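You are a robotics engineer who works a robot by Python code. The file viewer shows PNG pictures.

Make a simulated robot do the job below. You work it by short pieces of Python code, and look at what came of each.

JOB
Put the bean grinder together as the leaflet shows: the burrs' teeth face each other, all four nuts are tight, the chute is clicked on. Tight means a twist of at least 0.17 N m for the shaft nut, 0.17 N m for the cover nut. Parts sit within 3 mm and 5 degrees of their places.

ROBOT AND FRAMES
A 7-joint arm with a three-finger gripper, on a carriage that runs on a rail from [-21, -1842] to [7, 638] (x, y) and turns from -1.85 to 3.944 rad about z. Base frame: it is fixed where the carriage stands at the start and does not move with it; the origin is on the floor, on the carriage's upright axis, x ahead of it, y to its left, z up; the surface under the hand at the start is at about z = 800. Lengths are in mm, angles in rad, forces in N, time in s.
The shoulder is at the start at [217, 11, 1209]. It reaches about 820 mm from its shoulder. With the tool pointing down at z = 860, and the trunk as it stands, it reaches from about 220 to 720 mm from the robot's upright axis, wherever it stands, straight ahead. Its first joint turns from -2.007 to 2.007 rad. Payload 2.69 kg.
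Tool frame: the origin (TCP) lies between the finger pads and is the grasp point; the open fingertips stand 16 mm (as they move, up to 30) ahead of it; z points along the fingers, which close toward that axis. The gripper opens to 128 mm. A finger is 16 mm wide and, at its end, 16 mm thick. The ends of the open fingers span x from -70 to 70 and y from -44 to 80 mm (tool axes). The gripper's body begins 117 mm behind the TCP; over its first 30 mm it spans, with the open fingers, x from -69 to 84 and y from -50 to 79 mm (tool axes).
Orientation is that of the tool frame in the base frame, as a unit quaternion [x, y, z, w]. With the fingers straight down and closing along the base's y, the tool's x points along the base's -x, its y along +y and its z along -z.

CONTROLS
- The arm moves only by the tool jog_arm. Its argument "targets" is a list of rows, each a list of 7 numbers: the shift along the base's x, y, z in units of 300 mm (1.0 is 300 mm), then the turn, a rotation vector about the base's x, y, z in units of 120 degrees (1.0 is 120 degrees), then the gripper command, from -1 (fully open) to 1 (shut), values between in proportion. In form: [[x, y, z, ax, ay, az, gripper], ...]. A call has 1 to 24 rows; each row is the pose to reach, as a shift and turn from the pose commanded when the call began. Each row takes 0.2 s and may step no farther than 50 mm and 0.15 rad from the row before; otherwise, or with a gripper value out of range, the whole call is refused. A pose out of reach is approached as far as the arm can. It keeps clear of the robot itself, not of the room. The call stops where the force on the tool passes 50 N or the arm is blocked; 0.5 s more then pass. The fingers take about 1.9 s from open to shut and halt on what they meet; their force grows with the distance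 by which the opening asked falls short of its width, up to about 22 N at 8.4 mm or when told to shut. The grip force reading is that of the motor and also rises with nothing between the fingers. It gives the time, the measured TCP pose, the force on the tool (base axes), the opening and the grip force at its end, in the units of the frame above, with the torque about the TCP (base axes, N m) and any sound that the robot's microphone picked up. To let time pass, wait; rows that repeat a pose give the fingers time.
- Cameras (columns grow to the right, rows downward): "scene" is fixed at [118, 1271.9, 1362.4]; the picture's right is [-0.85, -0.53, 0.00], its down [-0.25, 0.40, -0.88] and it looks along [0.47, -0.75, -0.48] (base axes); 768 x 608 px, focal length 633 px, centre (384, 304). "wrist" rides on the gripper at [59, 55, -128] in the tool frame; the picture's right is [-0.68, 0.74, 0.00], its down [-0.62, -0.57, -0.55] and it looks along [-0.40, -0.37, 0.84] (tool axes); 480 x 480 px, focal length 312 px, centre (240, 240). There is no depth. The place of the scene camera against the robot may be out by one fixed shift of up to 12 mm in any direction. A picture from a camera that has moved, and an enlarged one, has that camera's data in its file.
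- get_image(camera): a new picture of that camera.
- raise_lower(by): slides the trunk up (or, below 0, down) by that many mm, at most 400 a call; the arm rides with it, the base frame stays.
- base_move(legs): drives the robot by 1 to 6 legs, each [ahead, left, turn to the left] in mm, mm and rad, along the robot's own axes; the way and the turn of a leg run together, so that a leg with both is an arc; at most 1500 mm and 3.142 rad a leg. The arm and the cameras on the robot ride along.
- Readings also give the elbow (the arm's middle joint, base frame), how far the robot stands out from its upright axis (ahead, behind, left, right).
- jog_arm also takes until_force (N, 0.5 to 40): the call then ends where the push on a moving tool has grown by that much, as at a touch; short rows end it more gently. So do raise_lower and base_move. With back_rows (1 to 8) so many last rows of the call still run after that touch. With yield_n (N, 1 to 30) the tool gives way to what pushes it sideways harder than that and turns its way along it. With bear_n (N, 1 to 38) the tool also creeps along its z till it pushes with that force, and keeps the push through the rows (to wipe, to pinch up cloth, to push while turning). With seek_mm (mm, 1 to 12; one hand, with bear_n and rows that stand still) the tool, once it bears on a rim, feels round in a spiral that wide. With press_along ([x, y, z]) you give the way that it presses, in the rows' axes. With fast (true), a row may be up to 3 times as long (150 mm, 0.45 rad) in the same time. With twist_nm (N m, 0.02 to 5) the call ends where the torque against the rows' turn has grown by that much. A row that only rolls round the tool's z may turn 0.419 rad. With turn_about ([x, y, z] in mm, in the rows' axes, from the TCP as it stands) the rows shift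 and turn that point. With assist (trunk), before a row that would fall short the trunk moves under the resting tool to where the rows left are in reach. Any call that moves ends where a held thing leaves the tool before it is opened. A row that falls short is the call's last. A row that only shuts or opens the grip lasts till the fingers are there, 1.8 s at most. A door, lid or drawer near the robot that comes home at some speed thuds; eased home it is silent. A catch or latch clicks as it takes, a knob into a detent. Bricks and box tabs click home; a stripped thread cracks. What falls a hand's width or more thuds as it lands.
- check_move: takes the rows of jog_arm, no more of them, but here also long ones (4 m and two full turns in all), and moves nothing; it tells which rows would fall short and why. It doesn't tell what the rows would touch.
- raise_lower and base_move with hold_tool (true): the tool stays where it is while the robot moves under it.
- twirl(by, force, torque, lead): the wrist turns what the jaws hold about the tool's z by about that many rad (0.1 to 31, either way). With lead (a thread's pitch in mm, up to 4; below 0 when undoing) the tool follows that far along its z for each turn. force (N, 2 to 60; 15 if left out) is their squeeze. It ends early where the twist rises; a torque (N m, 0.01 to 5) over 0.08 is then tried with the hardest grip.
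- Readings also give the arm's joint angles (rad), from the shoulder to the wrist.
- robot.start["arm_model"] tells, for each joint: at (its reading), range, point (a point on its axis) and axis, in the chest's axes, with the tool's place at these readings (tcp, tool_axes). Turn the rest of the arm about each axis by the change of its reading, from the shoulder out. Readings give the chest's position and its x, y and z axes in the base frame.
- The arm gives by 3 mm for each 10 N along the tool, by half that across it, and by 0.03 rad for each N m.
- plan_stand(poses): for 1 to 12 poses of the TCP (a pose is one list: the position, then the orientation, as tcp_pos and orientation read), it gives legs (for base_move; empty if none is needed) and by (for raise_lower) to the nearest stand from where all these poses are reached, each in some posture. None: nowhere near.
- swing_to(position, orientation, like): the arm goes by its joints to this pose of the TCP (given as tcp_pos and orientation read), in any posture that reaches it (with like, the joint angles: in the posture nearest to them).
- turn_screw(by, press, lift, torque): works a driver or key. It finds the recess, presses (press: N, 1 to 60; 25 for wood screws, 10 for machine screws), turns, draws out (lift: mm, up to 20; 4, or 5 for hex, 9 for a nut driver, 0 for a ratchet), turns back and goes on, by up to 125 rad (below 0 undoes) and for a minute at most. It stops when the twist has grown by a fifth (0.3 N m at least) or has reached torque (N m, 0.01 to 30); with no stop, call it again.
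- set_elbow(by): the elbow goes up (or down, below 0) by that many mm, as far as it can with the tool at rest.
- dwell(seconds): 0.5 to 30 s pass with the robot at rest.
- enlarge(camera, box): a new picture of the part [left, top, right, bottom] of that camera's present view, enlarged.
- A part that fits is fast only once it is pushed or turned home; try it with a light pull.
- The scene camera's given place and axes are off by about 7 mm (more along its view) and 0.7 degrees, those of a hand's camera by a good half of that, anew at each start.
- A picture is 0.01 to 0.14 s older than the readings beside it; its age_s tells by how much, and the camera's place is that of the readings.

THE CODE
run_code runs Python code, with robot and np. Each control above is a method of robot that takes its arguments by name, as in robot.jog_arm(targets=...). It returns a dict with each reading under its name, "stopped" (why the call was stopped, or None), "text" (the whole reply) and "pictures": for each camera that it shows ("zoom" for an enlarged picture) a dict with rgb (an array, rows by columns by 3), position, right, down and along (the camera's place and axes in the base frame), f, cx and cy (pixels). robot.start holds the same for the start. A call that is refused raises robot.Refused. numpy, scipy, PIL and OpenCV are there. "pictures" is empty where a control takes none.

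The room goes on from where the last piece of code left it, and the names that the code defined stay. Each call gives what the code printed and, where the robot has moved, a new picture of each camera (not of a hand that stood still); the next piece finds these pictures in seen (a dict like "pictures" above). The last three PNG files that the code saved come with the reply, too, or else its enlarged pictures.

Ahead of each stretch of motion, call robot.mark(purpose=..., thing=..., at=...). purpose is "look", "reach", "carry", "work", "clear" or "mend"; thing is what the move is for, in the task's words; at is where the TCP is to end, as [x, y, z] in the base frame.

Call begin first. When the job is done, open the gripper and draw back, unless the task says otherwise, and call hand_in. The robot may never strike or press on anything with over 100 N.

Request:
begin()

```text
The code runs in /workdir/runs/start0.
clock: 0.0
tcp_pos: [566.4, -7.1, 1133.4]
orientation: [0.0, 1.0, -0.001, 0.0]
wrist_force: [0.7, 0.1, -0.3]
wrist_torque: [0.03, -0.03, 0.01]
grip_width: 128.2
grip_force: 0.0
joint angles: [-0.073, 0.127, 0.335, 1.717, -0.358, 1.283, -0.412]
elbow: [344.8, 2.7, 1488.2]
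trunk travel left (down, up): [-846.0, 144.0]
robot x, y, heading: [-0.2, 3.3, -0.001]
stands out: [647.0, 219.0, 849.0, 2053.0]
chest position: [-0.4, -0.3, 1228.8]
chest axes: [[1.0, 0.0, 0.0], [0.0, 1.0, 0.0], [0.0, 0.0, 1.0]]
at 0 s; pictures: scene, wrist
```

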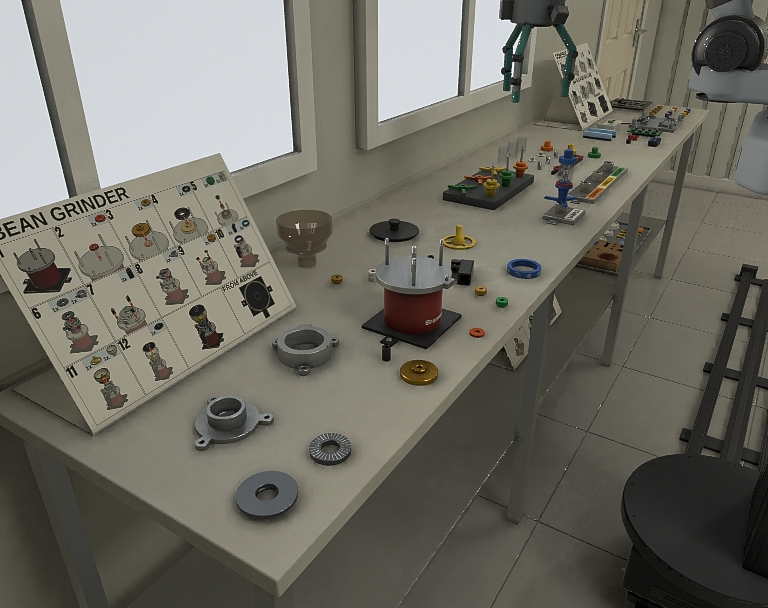

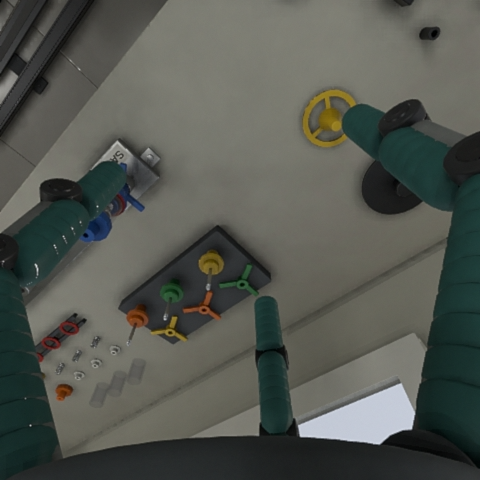

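```python
from PIL import Image
import json
print({k:v for k,v in robot.start.items() if k not in('pictures','text')})
for c,p in robot.start['pictures'].items(): print(c,{k:v for k,v in p.items() if k!='rgb'})
def zoom(cam,box,name=None):
    r=robot.enlarge(camera=cam,box=box)
    p=r['pictures']['zoom']
    if name: Image.fromarray(p['rgb']).save(name)
    return p
z=zoom('scene',[0,140,310,440],'a.png'); print(z['rgb'].shape,{k:v for k,v in z.items() if k!='rgb'})
z=zoom('scene',[0,190,140,330],'b.png')
z=zoom('scene',[120,160,260,300],'c.png')
```

```text
{'stopped': None, 'clock': 0.0, 'tcp_pos': [566.4, -7.1, 1133.4], 'orientation': [0.0, 1.0, -0.001, 0.0], 'wrist_force': [0.7, 0.1, -0.3], 'wrist_torque': [0.03, -0.03, 0.01], 'grip_width': 128.2, 'grip_force': 0.0, 'joint angles': [-0.073, 0.127, 0.335, 1.717, -0.358, 1.283, -0.412], 'elbow': [344.8, 2.7, 1488.2], 'trunk travel left (down, up)': [-846.0, 144.0], 'robot x, y, heading': [-0.2, 3.3, -0.001], 'stands out': [647.0, 219.0, 849.0, 2053.0], 'chest position': [-0.4, -0.3, 1228.8], 'chest axes': [[1.0, 0.0, 0.0], [0.0, 1.0, 0.0], [0.0, 0.0, 1.0]], 'arm_model': {'at': [-0.07261, 0.12723, 0.33528, 1.71671, -0.35744, 1.28317, -0.41225], 'range': [[-1.95477, 1.95477], [-2.35619, 2.35619], [-0.31416, 2.70526], [0.03491, 2.56563], [-2.86234, 2.86234], [-2.86234, 2.86234], [-3.00197, 3.00197]], 'point': [[60.0, 0.0, -100.0], [216.6, 11.4, -20.0], [216.6, 11.4, 0.0], [344.1, 4.4, 259.7], [426.3, -0.1, 256.2], [566.6, -7.8, 182.9], [566.6, -7.8, 112.9]], 'axis': [[0.0, 0.0, -1.0], [0.0, 0.0, -1.0], [0.0547, 0.9985, 0.0], [0.0547, 0.9985, 0.0], [0.8851, -0.0484, -0.4629], [0.3469, 0.7934, -0.5001], [0.0, 0.0, -1.0]], 'slides': [False, False, False, False, False, False, False], 'tcp': [566.6, -7.8, -97.1], 'tool_axes':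 [[-1.0, 0.0, 0.0], [0.0, 1.0, 0.0], [0.0, 0.0, -1.0]]}}
scene {'position': array([ 118. , 1271.9, 1362.4]), 'right': array([-0.8481, -0.5298,  0.    ]), 'down': array([-0.2527,  0.4046, -0.8789]), 'along': array([ 0.4656, -0.7454, -0.4771]), 'f': 633.2, 'cx': 384.0, 'cy': 304.0, 'age_s': 0.027}
wrist {'position': array([ 507. ,   45.9, 1258.3]), 'right': array([6.762e-01, 7.368e-01, 4.000e-04]), 'down': array([ 0.6162, -0.5658,  0.5479]), 'along': array([ 0.4039, -0.3702, -0.8366]), 'f': 311.8, 'cx': 240.0, 'cy': 240.0, 'age_s': 0.042}
(608, 768, 3) {'position': array([ 118. , 1271.9, 1362.4]), 'right': array([-0.8481, -0.5298,  0.    ]), 'down': array([-0.2527,  0.4046, -0.8789]), 'along': array([ 0.4656, -0.7454, -0.4771]), 'f': 1283.3, 'cx': 778.2, 'cy': 332.4, 'age_s': 0.027}
at 0 s; pictures: a.png, b.png, c.png
```

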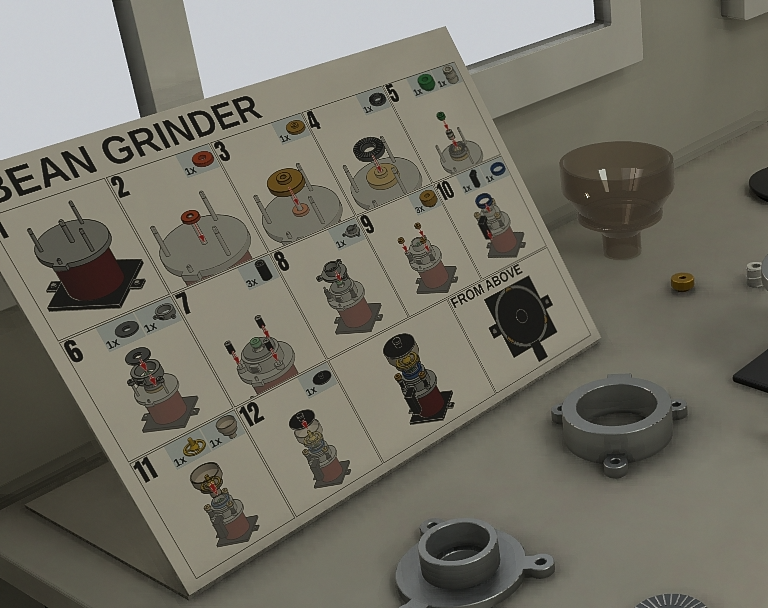

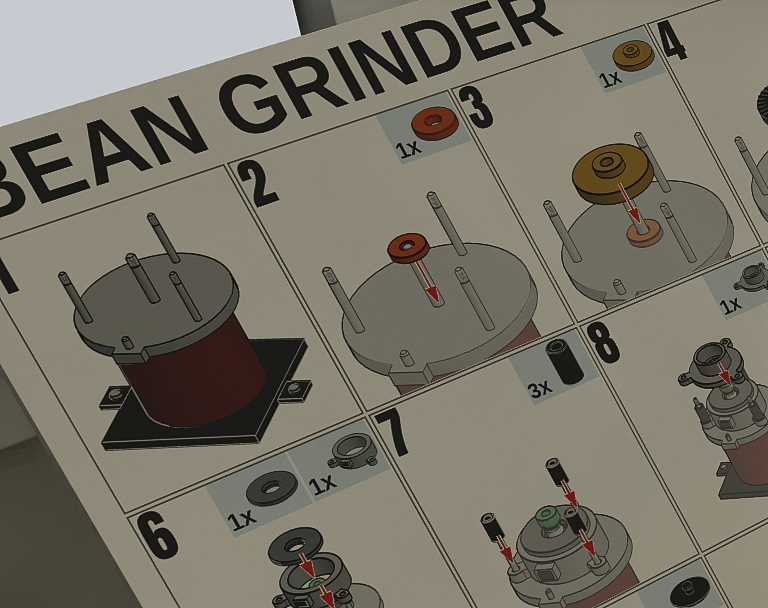

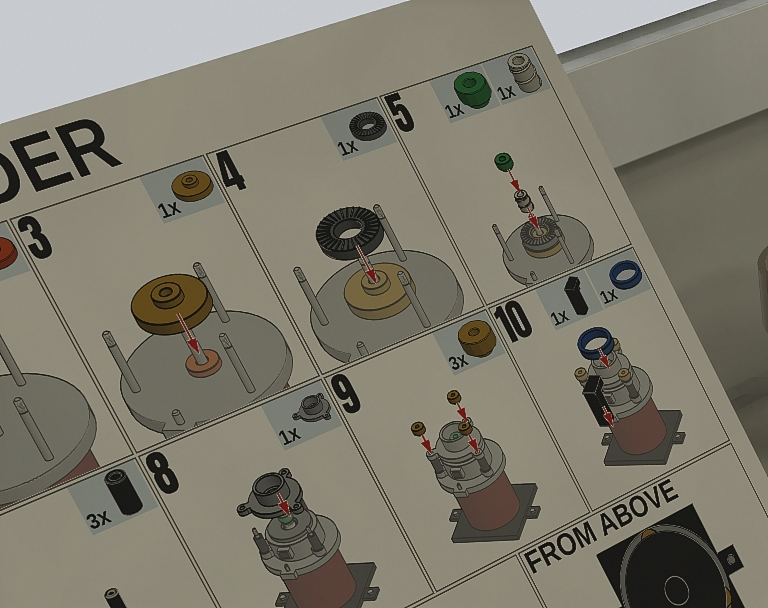

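```python
import cv2
# mosaic at 6x then rectify
def zoomcanvas(cam,x0,y0,x1,y1,s=6):
    W=int((x1-x0)*s);H=int((y1-y0)*s)
    can=np.zeros((H,W,3),np.uint8)
    base=robot.get_image(camera=cam)['pictures'][cam]
    h,w=base['rgb'].shape[:2]
    bw,bh=w/s,h/s
    for yy in np.arange(y0,y1,bh-4):
        for xx in np.arange(x0,x1,bw-4):
            xx=min(xx,w-bw);yy=min(yy,h-bh)
            p=zoom(cam,[float(xx),float(yy),float(xx+bw),float(yy+bh)])
            k=p['f']/base['f']
            # zoom px u = k*(u0-cx0)+cx
            A=np.array([[s/k,0,(base['cx']-p['cx']/k-x0)*s],[0,s/k,(base['cy']-p['cy']/k-y0)*s]])
            im=cv2.warpAffine(p['rgb'],A,(W,H)); m=cv2.warpAffine(np.full(p['rgb'].shape[:2],255,np.uint8),A,(W,H))==255
            can[m]=im[m]
    return can
can=zoomcanvas('scene',0,140,310,440)
src=np.float32([[-30,229.5],[220,153.5],[296.5,309],[93.5,434]])
src=(src-[0,140])*6
dst=np.float32([[0,0],[2100,0],[2100,1500],[0,1500]])
Hm=cv2.getPerspectiveTransform(np.float32(src),dst)
leaf=cv2.warpPerspective(can,Hm,(2100,1500),flags=cv2.INTER_CUBIC)
leaf=np.clip(leaf.astype(float)*1.6,0,255).astype(np.uint8)
Image.fromarray(leaf[100:620]).save('a.png');Image.fromarray(leaf[560:1050]).save('b.png');Image.fromarray(leaf[1000:]).save('c.png')
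```

```text
at 0 s; pictures: none, as the robot has not moved
```

View /workdir/runs/start0/a.png

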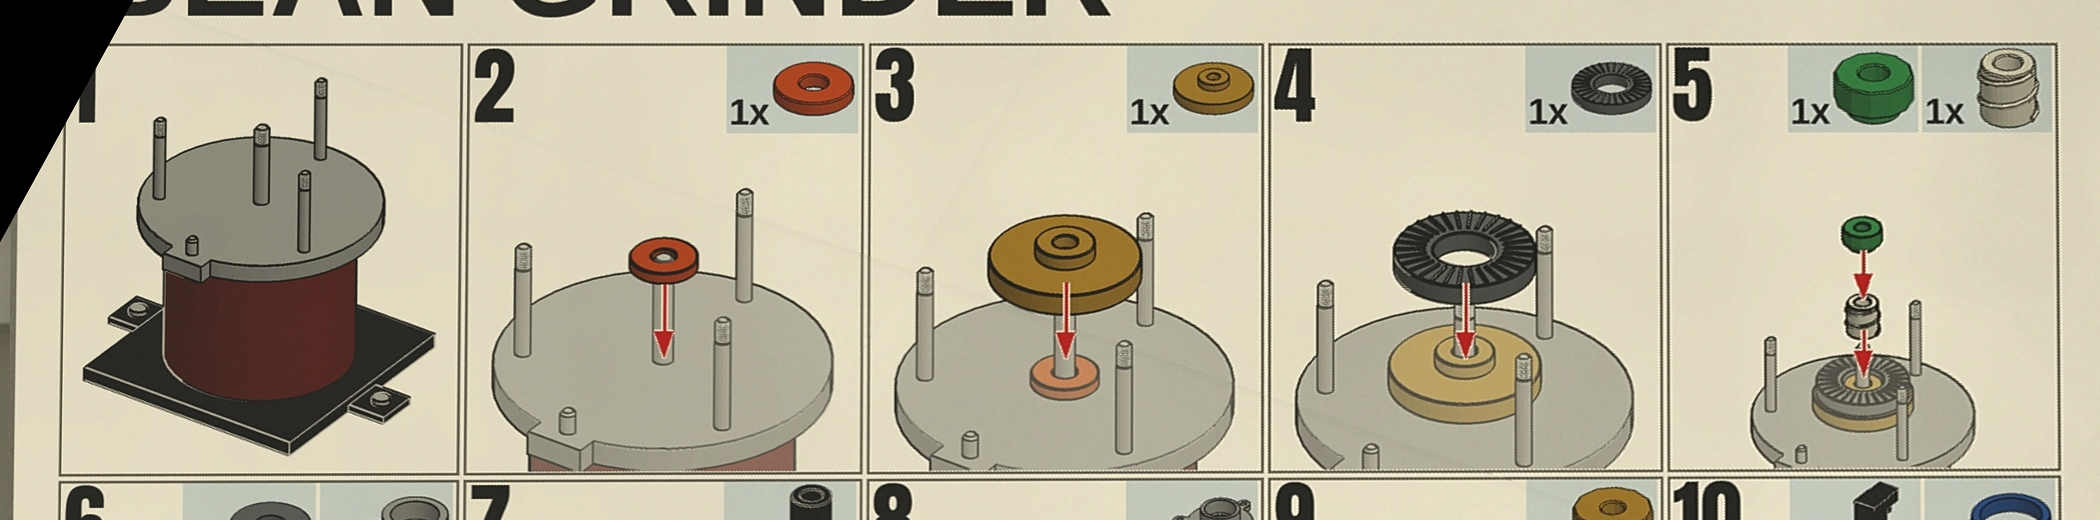

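View /workdir/runs/start0/b.png

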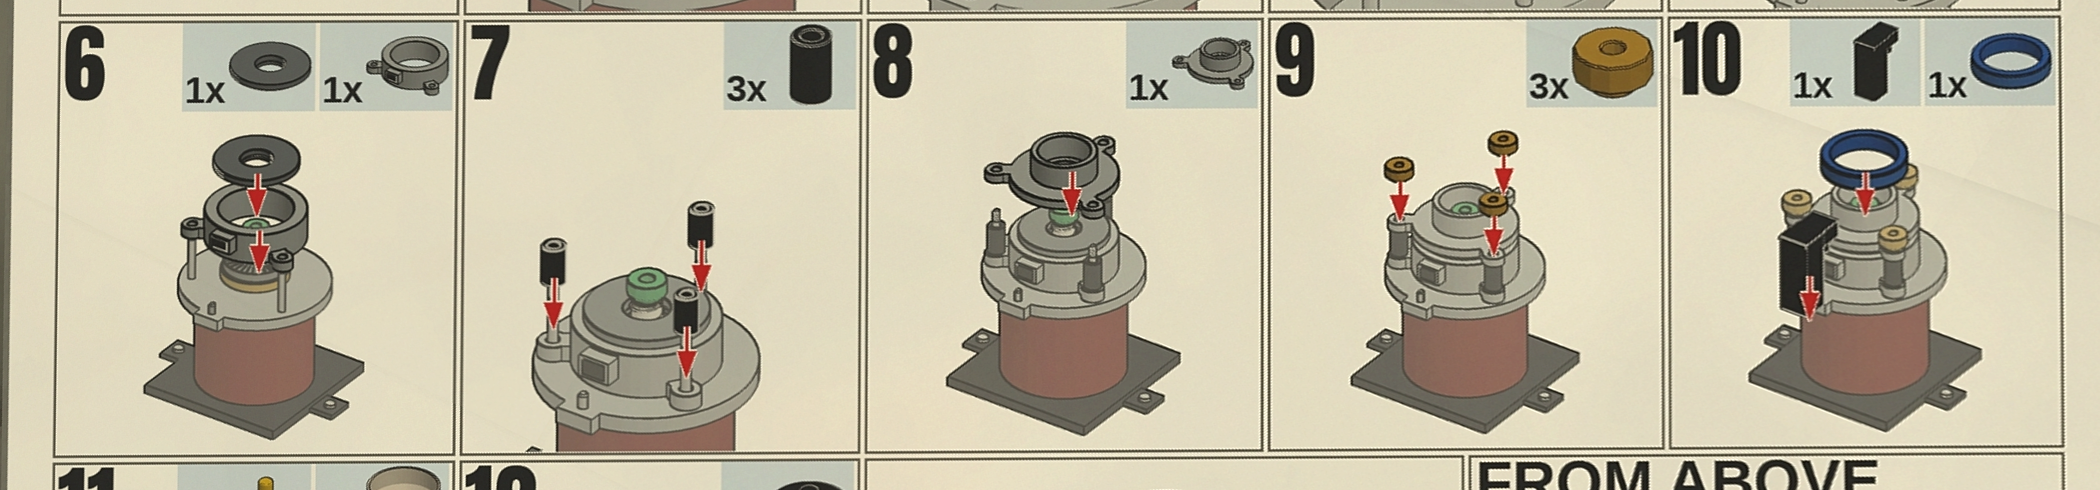

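View /workdir/runs/start0/c.png

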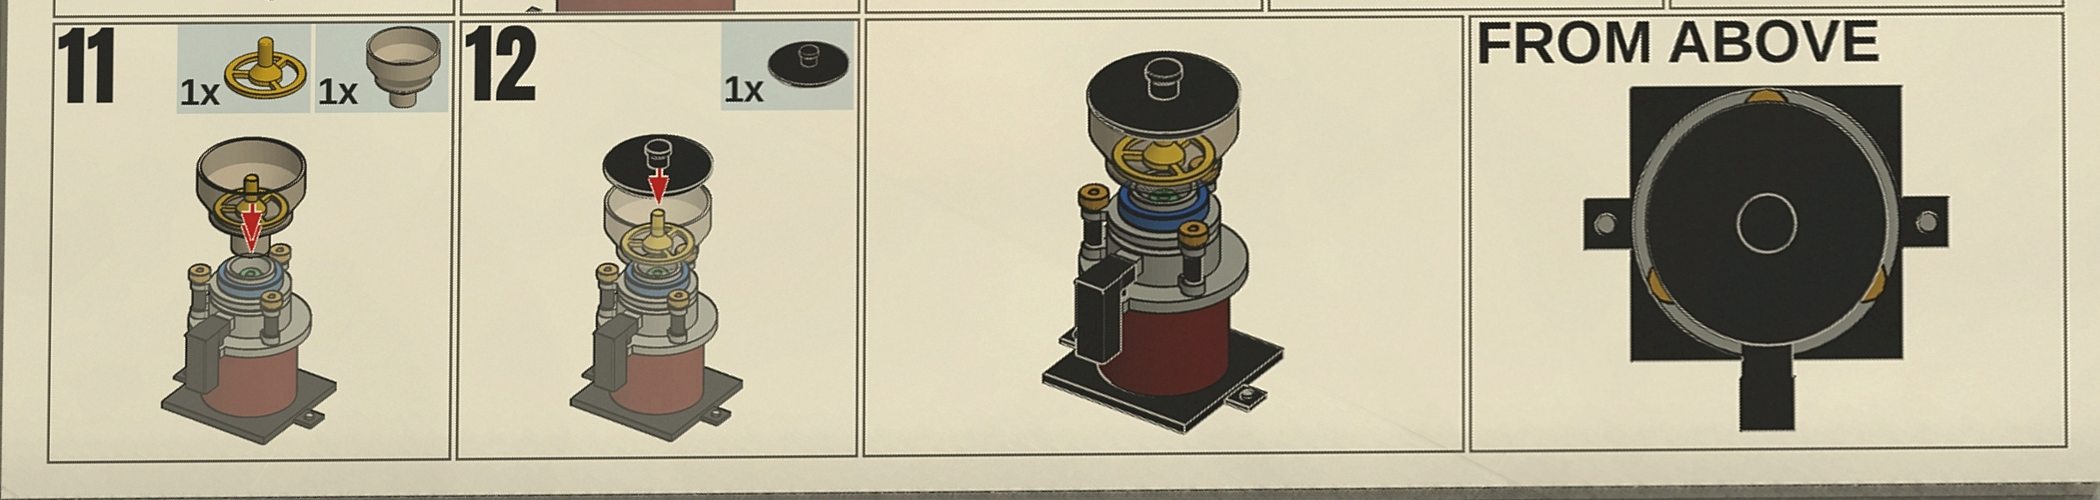

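```python
can2=zoomcanvas('scene',180,190,560,530)
def g(im,k=1.5): return np.clip(im.astype(float)*k,0,255).astype(np.uint8)
S0=robot.get_image(camera='scene')['pictures']['scene']
def crop(x0,y0,x1,y1): return g(can2[(y0-190)*6:(y1-190)*6,(x0-180)*6:(x1-180)*6])
Image.fromarray(crop(350,200,560,400)).save('a.png')
Image.fromarray(crop(180,310,400,530)).save('b.png')
Image.fromarray(crop(260,195,430,310)).save('c.png')
robot.get_image(camera='wrist');
```

```text
at 0 s; pictures: a.png, b.png, c.png
```

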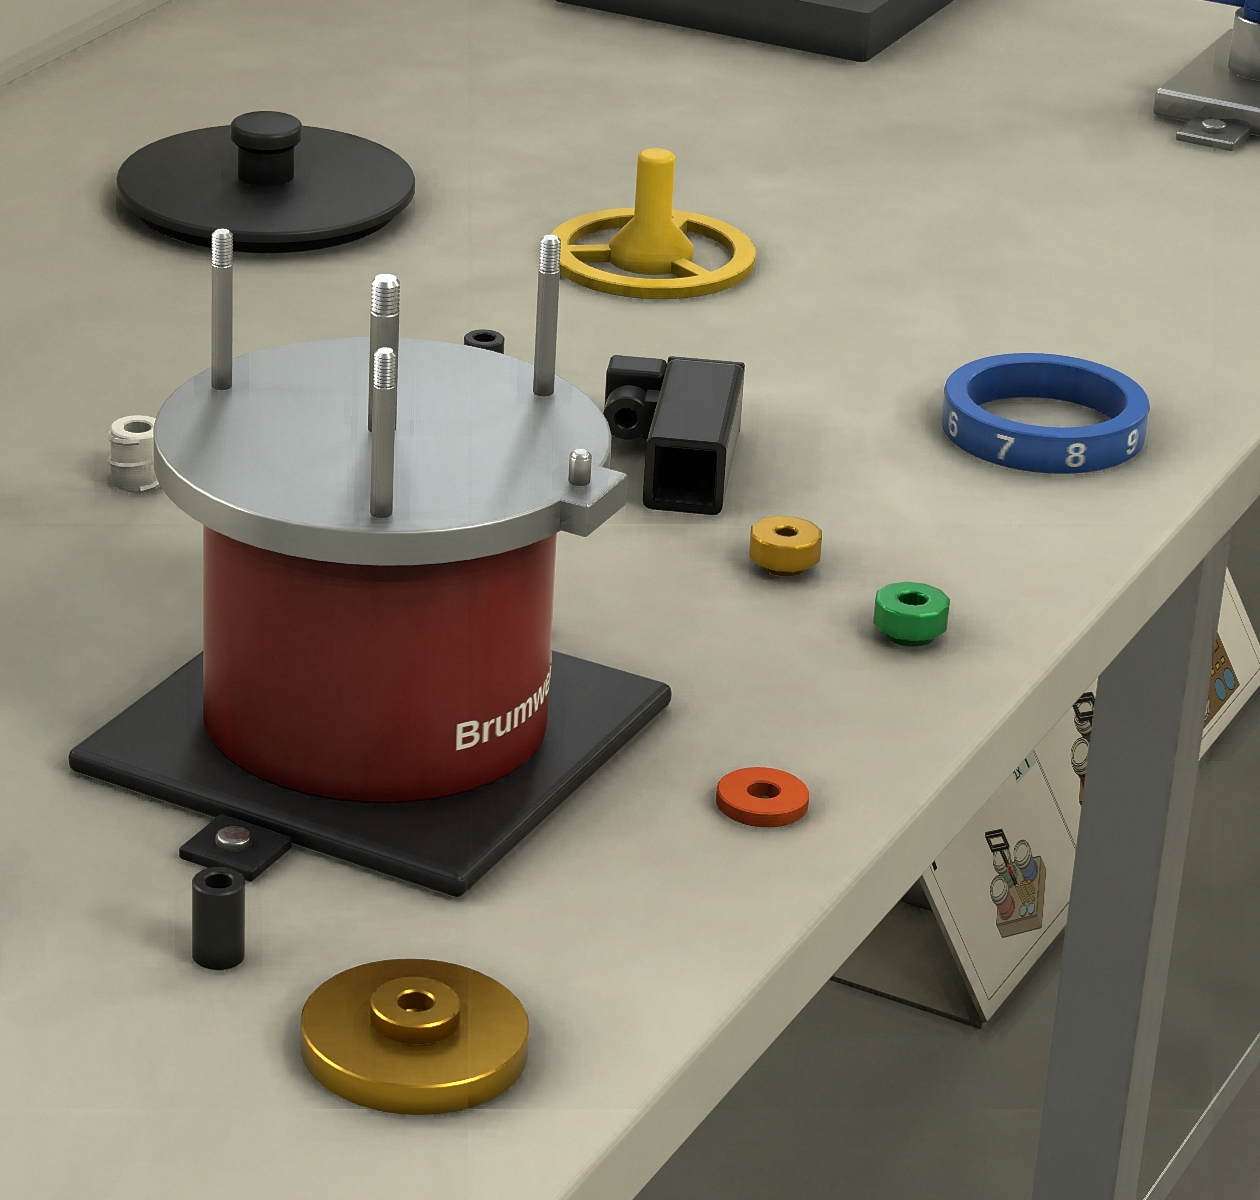

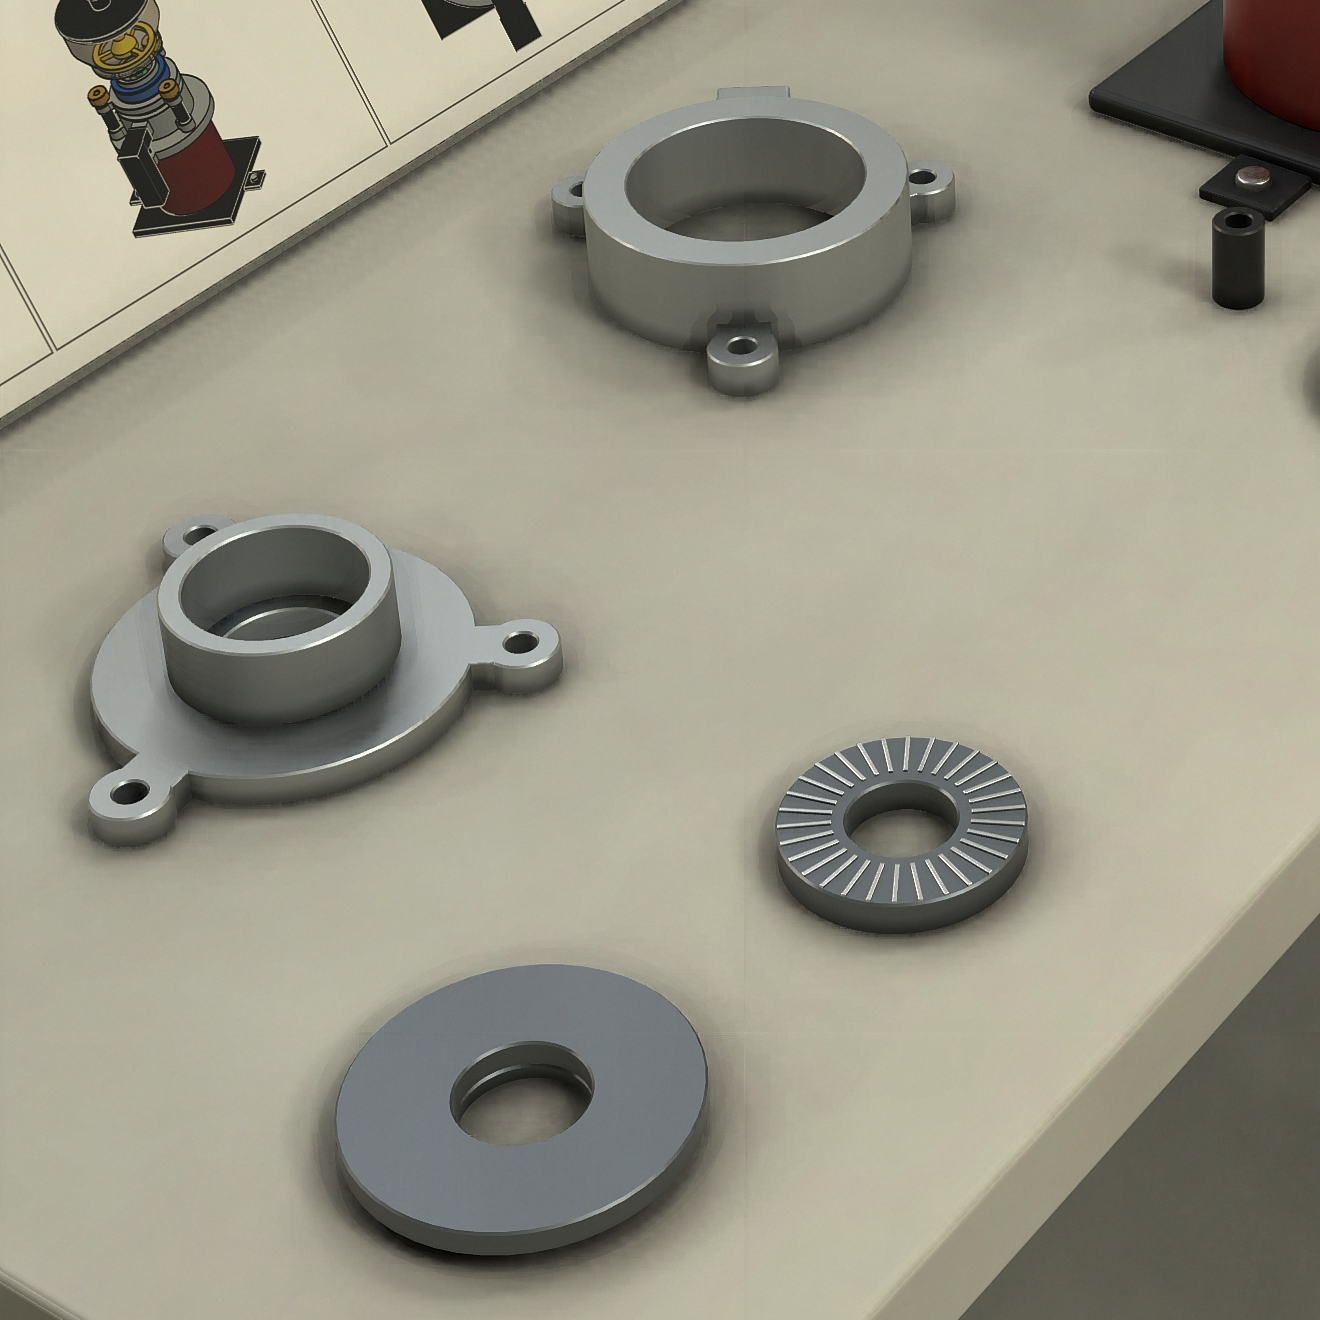

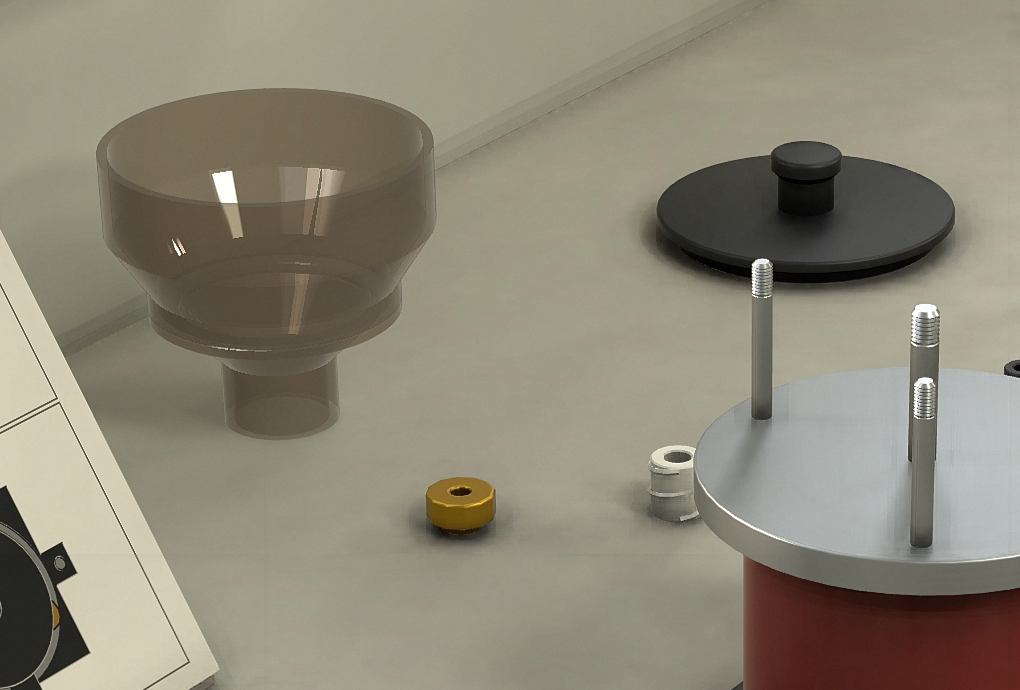

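View /workdir/runs/start0/a.png

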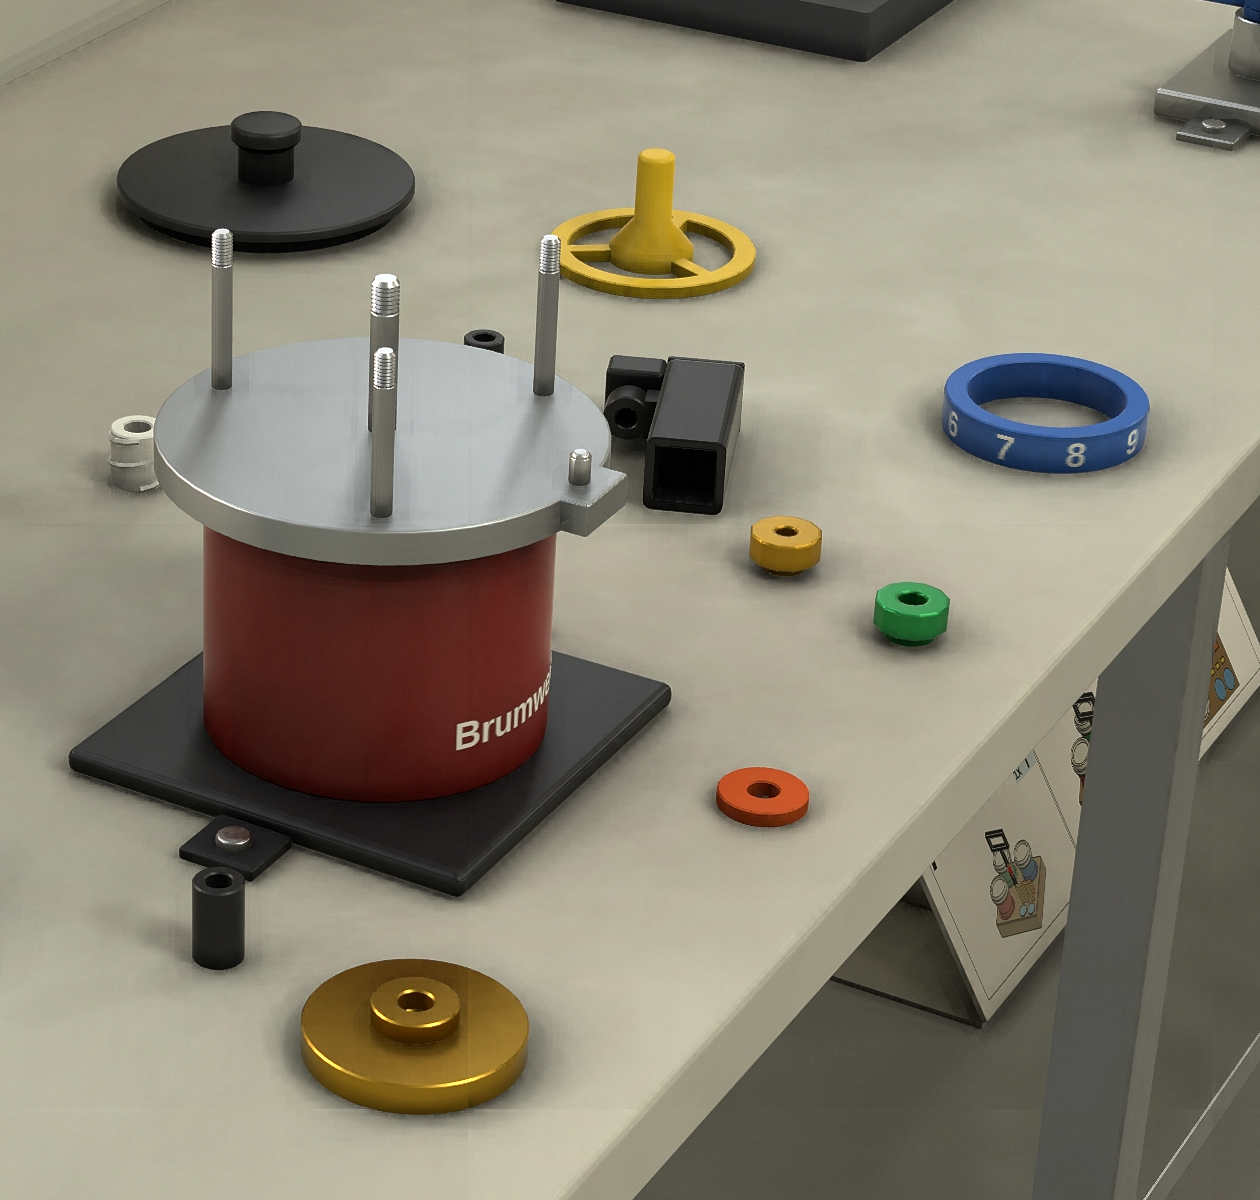

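View /workdir/runs/start0/b.png

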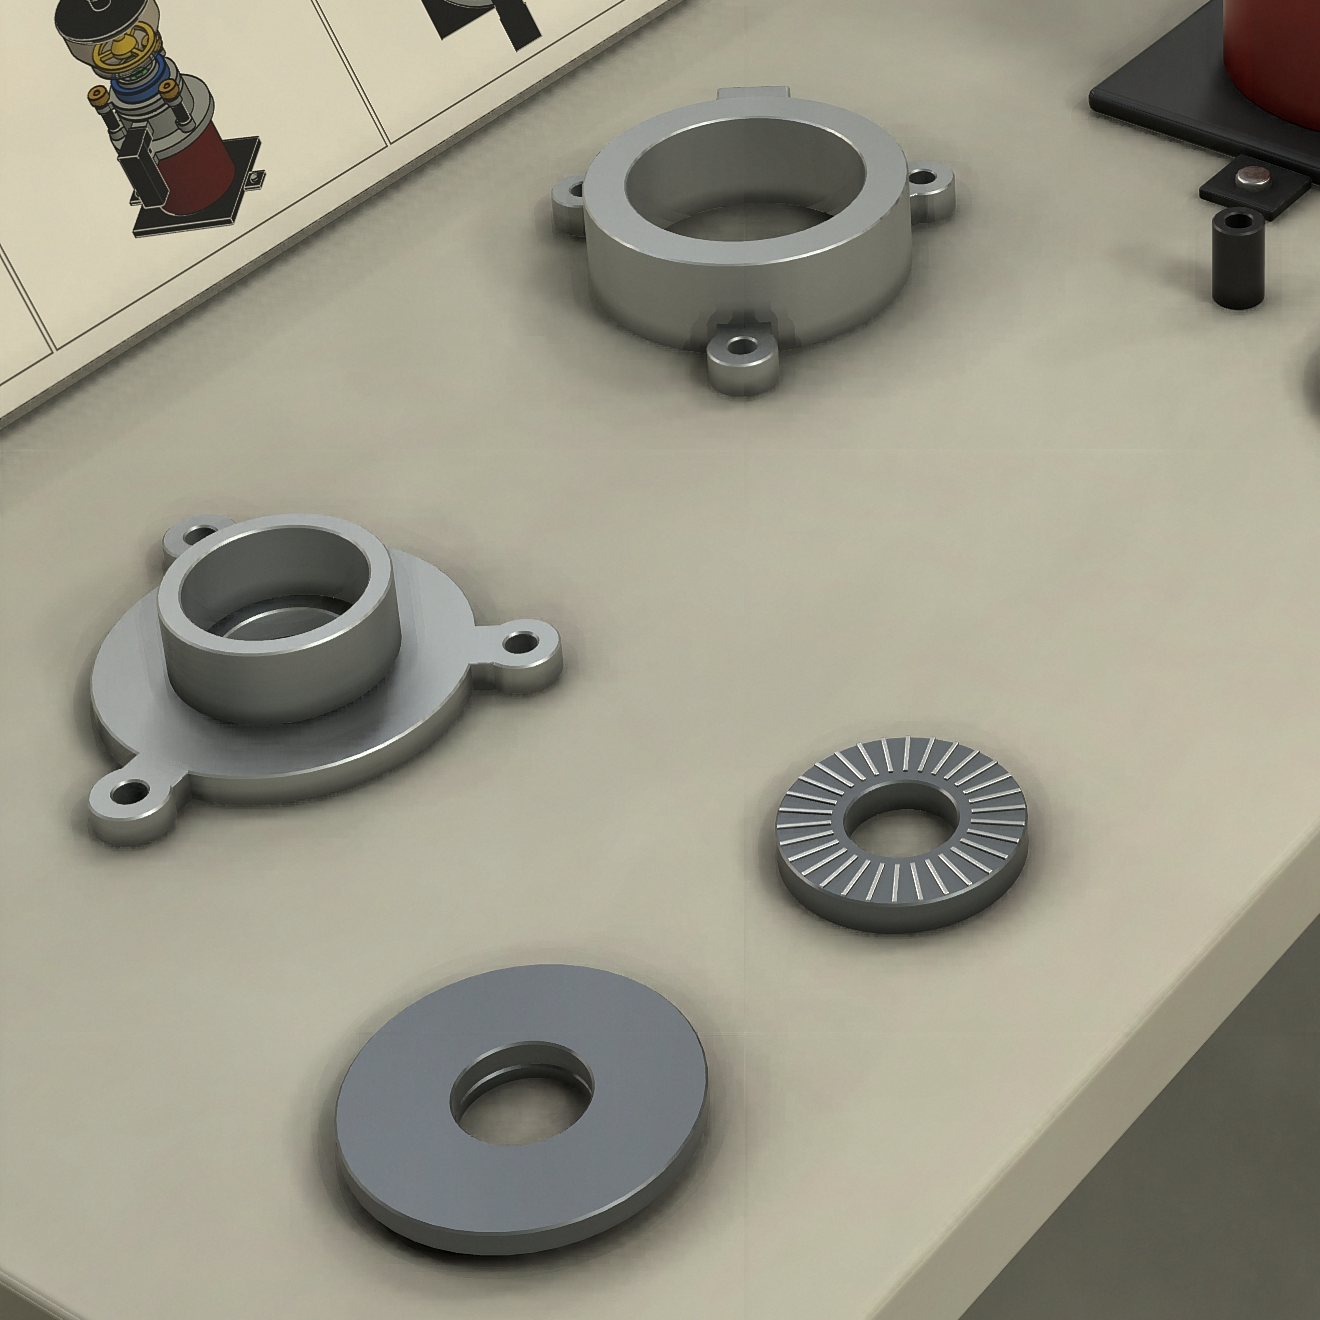

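View /workdir/runs/start0/c.png

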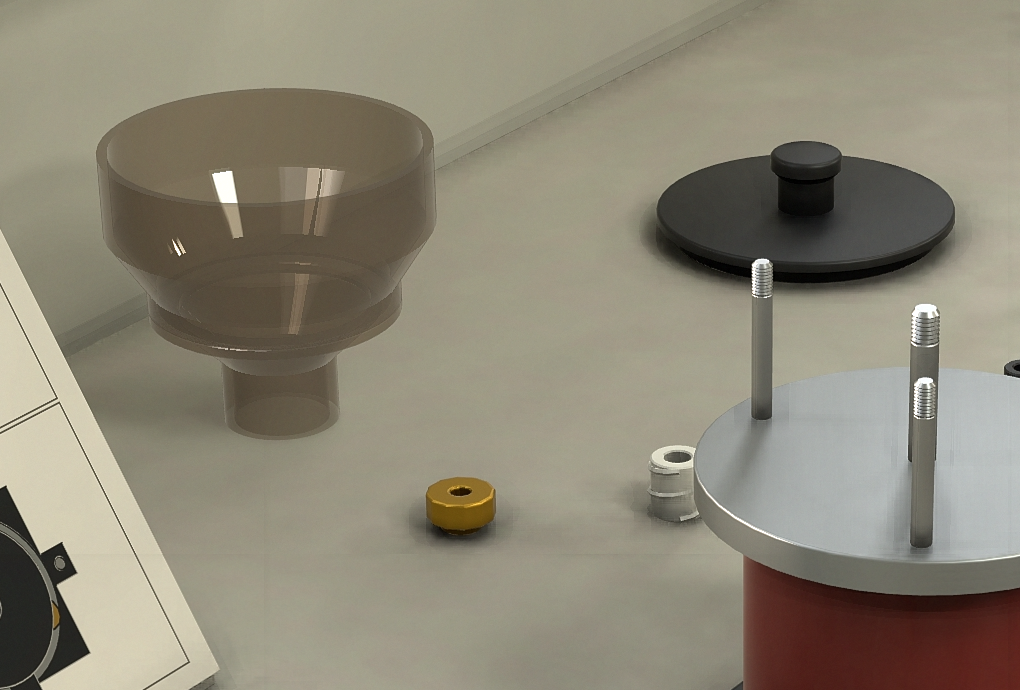

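```python
def ray(p,u,v):
    d=p['along']+p['right']*(u-p['cx'])/p['f']+p['down']*(v-p['cy'])/p['f']
    return d/np.linalg.norm(d)
def onz(p,u,v,z):
    d=ray(p,u,v); return p['position']+d*(z-p['position'][2])/d[2]
def proj(p,X):
    X=np.asarray(X,float)-p['position']
    M=np.array([p['right'],p['down'],p['along']]).T
    c=np.linalg.solve(M,X.T).T
    return np.stack([p['cx']+p['f']*c[...,0]/c[...,2],p['cy']+p['f']*c[...,1]/c[...,2]],-1)
def tri(obs):
    A=np.zeros((3,3));b=np.zeros(3)
    for p,u,v in obs:
        d=ray(p,u,v);M=np.eye(3)-np.outer(d,d);A+=M;b+=M@p['position']
    X=np.linalg.solve(A,b)
    return X,[round(float(np.linalg.norm(np.cross(X-p['position'],ray(p,u,v)))),2) for p,u,v in obs]
A_=lambda u,v:(350+u/6,200+v/6)
B_=lambda u,v:(180+u/6,310+v/6)
C_=lambda u,v:(260+u/6,195+v/6)
np.set_printoptions(precision=2,suppress=True,linewidth=150)
for n,uv,z in [('washer',A_(763,790),804),('carrier',A_(415,1001),818),('spacer1',A_(218,880),826),('gnut',A_(912,598),814),('nut1',A_(786,531),814),('ring',A_(1047,394),814),('auger',A_(137,426),822),('spacer2',A_(484,338),826),('guardtop',A_(657,155),845),('lid',A_(266,124),830),('chute',A_(685,478),812),
  ('chamber',B_(746,179),830),('cover',B_(275,582),830),('lburr',B_(902,819),809),('uburr',B_(522,1093),812),('hopper',C_(281,418),800),('nut2',C_(461,491),814),
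  ('pl1',A_(70,770),800),('pl2',A_(460,897),800),('pl3',A_(671,700),800)]:
    print(n,onz(S0,*uv,z))
W0=robot.get_image(camera='wrist')['pictures']['wrist']
z1=zoom('scene',[470,0,610,110]);Image.fromarray(g(z1['rgb'])).save('a.png')
z2=zoom('wrist',[280,0,480,200]);Image.fromarray(g(z2['rgb'])).save('b.png')
```

```text
washer [475.21 399.18 804.  ]
carrier [497.54 563.15 818.  ]
spacer1 [563.51 551.71 826.  ]
gnut [478.04 286.01 814.  ]
nut1 [529.51 265.03 814.  ]
ring [496.69 123.78 814.  ]
auger [736.62 323.22 822.  ]
spacer2 [668.99 208.2  826.  ]
guardtop [673.4   66.82 845.  ]
lid [832.45  82.73 830.  ]
chute [574.8  243.88 812.  ]
chamber [681.9  609.13 830.  ]
cover [664.37 802.02 830.  ]
lburr [512.09 772.17 809.  ]
uburr [525.96 878.81 812.  ]
hopper [896.24 332.18 800.  ]
nut2 [791.49 369.16 814.  ]
pl1 [652.8  489.01 800.  ]
pl2 [524.29 489.05 800.  ]
pl3 [523.07 359.62 800.  ]
at 0 s; pictures: a.png, b.png
```

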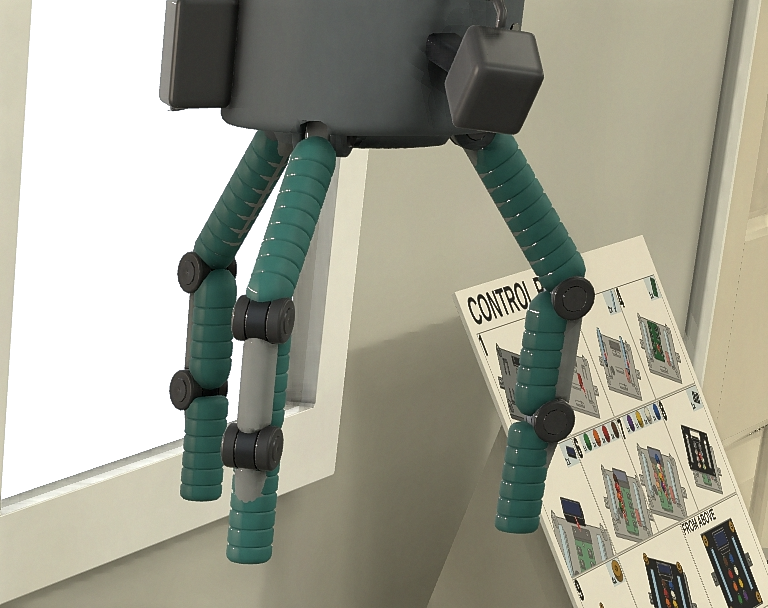

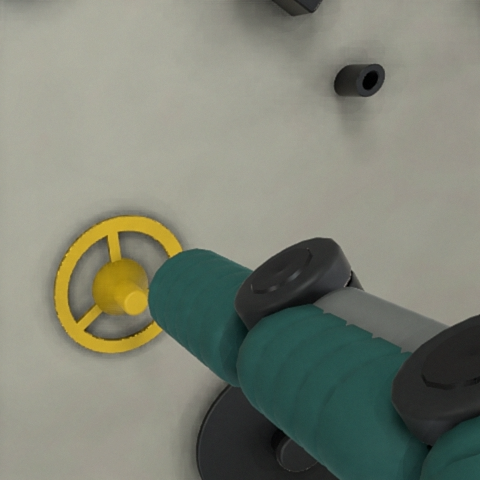

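```python
print(tri([(S0,*A_(484,338)),(z2,371,79)]))
print(tri([(S0,*A_(657,155)),(z2,135,302)]))
print(tri([(S0,*A_(266,124)),(z2,297,452)]))
from scipy.spatial.transform import Rotation as Rot
R0=Rot.from_quat([0,1,0,0])
def ori(yaw=0,tilt=0,tdir=0):
    # tool down, yawed about base z; then fingers leaned by tilt toward heading tdir (deg)
    a=np.radians(tdir)
    return Rot.from_rotvec(np.radians(tilt)*np.array([np.sin(a),-np.cos(a),0]))*Rot.from_euler('z',yaw,degrees=True)*R0
print(ori(0,20,0).apply([0,0,1]))
for n,p,t in [('auger',[737,323,830],0),('auger',[737,323,830],5),('nut',[791,369,830],0),('nut',[791,369,830],8),('nut',[791,369,830],12),('nut',[791,369,830],16),('lid',[832,83,840],0),('lid',[832,83,840],20),('lid',[832,83,840],25),('hop',[896,332,880],0),('hop',[896,332,880],35),('hop',[896,332,880],45),('cover',[664,802,840],0)]:
    r=robot.plan_stand(poses=[list(p)+list(ori(0,t).as_quat())]); print(n,t,r['text'])
```

```text
(array([661.04, 214.63, 827.98]), [4.57, 4.57])
(array([665.67,  72.86, 846.44]), [4.84, 4.84])
(array([816.45,  98.53, 833.6 ]), [7.13, 7.13])
[ 0.34  0.   -0.94]
auger 0 legs: [[3.3, 288.6, 0.0]]
by: -100.0
auger 5 legs: [[3.3, 288.6, 0.0]]
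by: -100.0
nut 0 legs: None
by: None
nut 8 legs: None
by: None
nut 12 legs: [[3.6, 313.0, 0.0]]
by: -100.0
nut 16 legs: [[3.6, 313.0, 0.0]]
by: -100.0
lid 0 legs: None
by: None
lid 20 legs: None
by: None
lid 25 legs: [[0.7, 63.7, 0.0]]
by: -100.0
hop 0 legs: None
by: None
hop 35 legs: [[3.3, 288.6, 0.0]]
by: -100.0
hop 45 legs: [[3.3, 288.6, 0.0]]
by: -100.0
cover 0 legs: [[7.4, 635.4, 0.0]]
by: -100.0
at 0 s; pictures: scene, wrist
```

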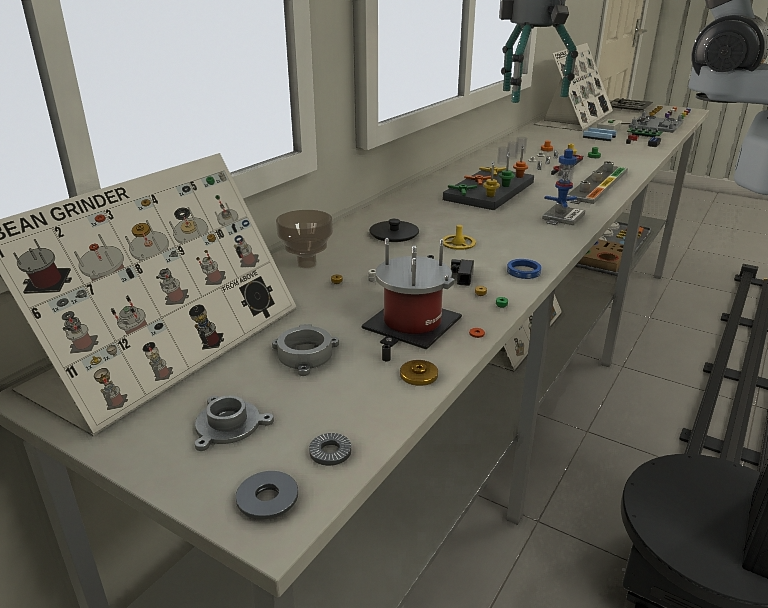

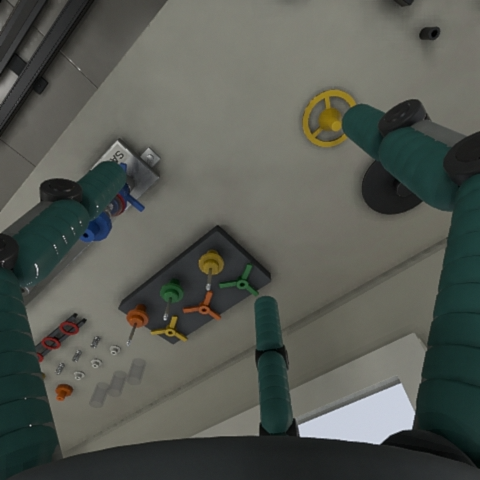

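```python
LOG=[]
ST={'r':robot.start}
def show(r):
    print('t',r.get('clock'),'tcp',r.get('tcp_pos'),'q',r.get('orientation'),'F',r.get('wrist_force'),'T',r.get('wrist_torque'),'w',r.get('grip_width'),'gf',r.get('grip_force'),'stop',r.get('stopped'))
def upd(r):
    ST['r']=r; LOG.append({k:v for k,v in r.items() if k!='pictures'}); return r
def hires(cam,s=3,box=None):
    base=robot.get_image(camera=cam)['pictures'][cam]
    h,w=base['rgb'].shape[:2]
    x0,y0,x1,y1=box or (0,0,w,h)
    W=int((x1-x0)*s);H=int((y1-y0)*s)
    can=np.zeros((H,W,3),np.uint8)
    bw,bh=w/s,h/s
    nx=max(1,int(np.ceil((x1-x0)/bw-1e-6)));ny=max(1,int(np.ceil((y1-y0)/bh-1e-6)))
    for j in range(ny):
        for i in range(nx):
            xx=min(x0+i*bw,w-bw);yy=min(y0+j*bh,h-bh)
            p=zoom(cam,[float(xx),float(yy),float(xx+bw),float(yy+bh)])
            k=p['f']/base['f']
            A=np.array([[s/k,0,(base['cx']-p['cx']/k-x0)*s],[0,s/k,(base['cy']-p['cy']/k-y0)*s]])
            im=cv2.warpAffine(p['rgb'],A,(W,H),borderMode=cv2.BORDER_REPLICATE); m=cv2.warpAffine(np.full(p['rgb'].shape[:2],255,np.uint8),A,(W,H))>100
            can[m]=im[m]
    q=dict(base);q.update(rgb=can,f=base['f']*s,cx=(base['cx']-x0)*s,cy=(base['cy']-y0)*s,cam=cam,tcp=np.array(ST['r']['tcp_pos']),quat=np.array(ST['r']['orientation']),gw=ST['r']['grip_width'])
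    return q
PICS={}
PICS['w0']=hires('wrist',3)
PICS['s0']=hires('scene',6,(180,190,564,530))
PICS['sf0']=hires('scene',6,(480,10,608,111))
robot.mark(purpose='reach',thing='washer',at=[475,399,830])
r=upd(robot.base_move(legs=[[4,350,0]]));print(r['text'])
PICS['w1']=hires('wrist',3);Image.fromarray(g(PICS['w1']['rgb'],1.3)).save('a.png')
PICS['sf1']=hires('scene',6,(400,0,528,202))
print({k:v for k,v in PICS['w1'].items() if k!='rgb'})
```

```text
clock: 2.4
tcp_pos: [570.9, 346.2, 1131.6]
orientation: [-0.002, 1.0, 0.0, 0.001]
wrist_force: [-0.9, 0.9, -0.4]
wrist_torque: [0.03, -0.05, 0.0]
grip_width: 128.2
grip_force: 0.0
joint angles: [-0.072, 0.127, 0.335, 1.717, -0.358, 1.283, -0.412]
elbow: [348.4, 357.8, 1488.1]
trunk travel left (down, up): [-846.0, 144.0]
robot x, y, heading: [5.0, 349.6, 0.008]
stands out: [647.0, 218.0, 499.0, 2405.0]
chest position: [3.5, 348.8, 1230.1]
chest axes: [[1.0, 0.0061, 0.0001], [-0.0061, 1.0, 0.0013], [-0.0001, -0.0013, 1.0]]
{'position': array([ 510.8,  399.7, 1259. ]), 'right': array([0.67, 0.74, 0.  ]), 'down': array([ 0.62, -0.56,  0.55]), 'along': array([ 0.41, -0.37, -0.84]), 'f': 935.4000000000001, 'cx': 720.0, 'cy': 720.0, 'age_s': 0.025, 'cam': 'wrist', 'tcp': array([ 570.9,  346.2, 1131.6]), 'quat': array([-0.,  1.,  0.,  0.]), 'gw': 128.2}
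at 2 s; pictures: scene, wrist, a.png
```

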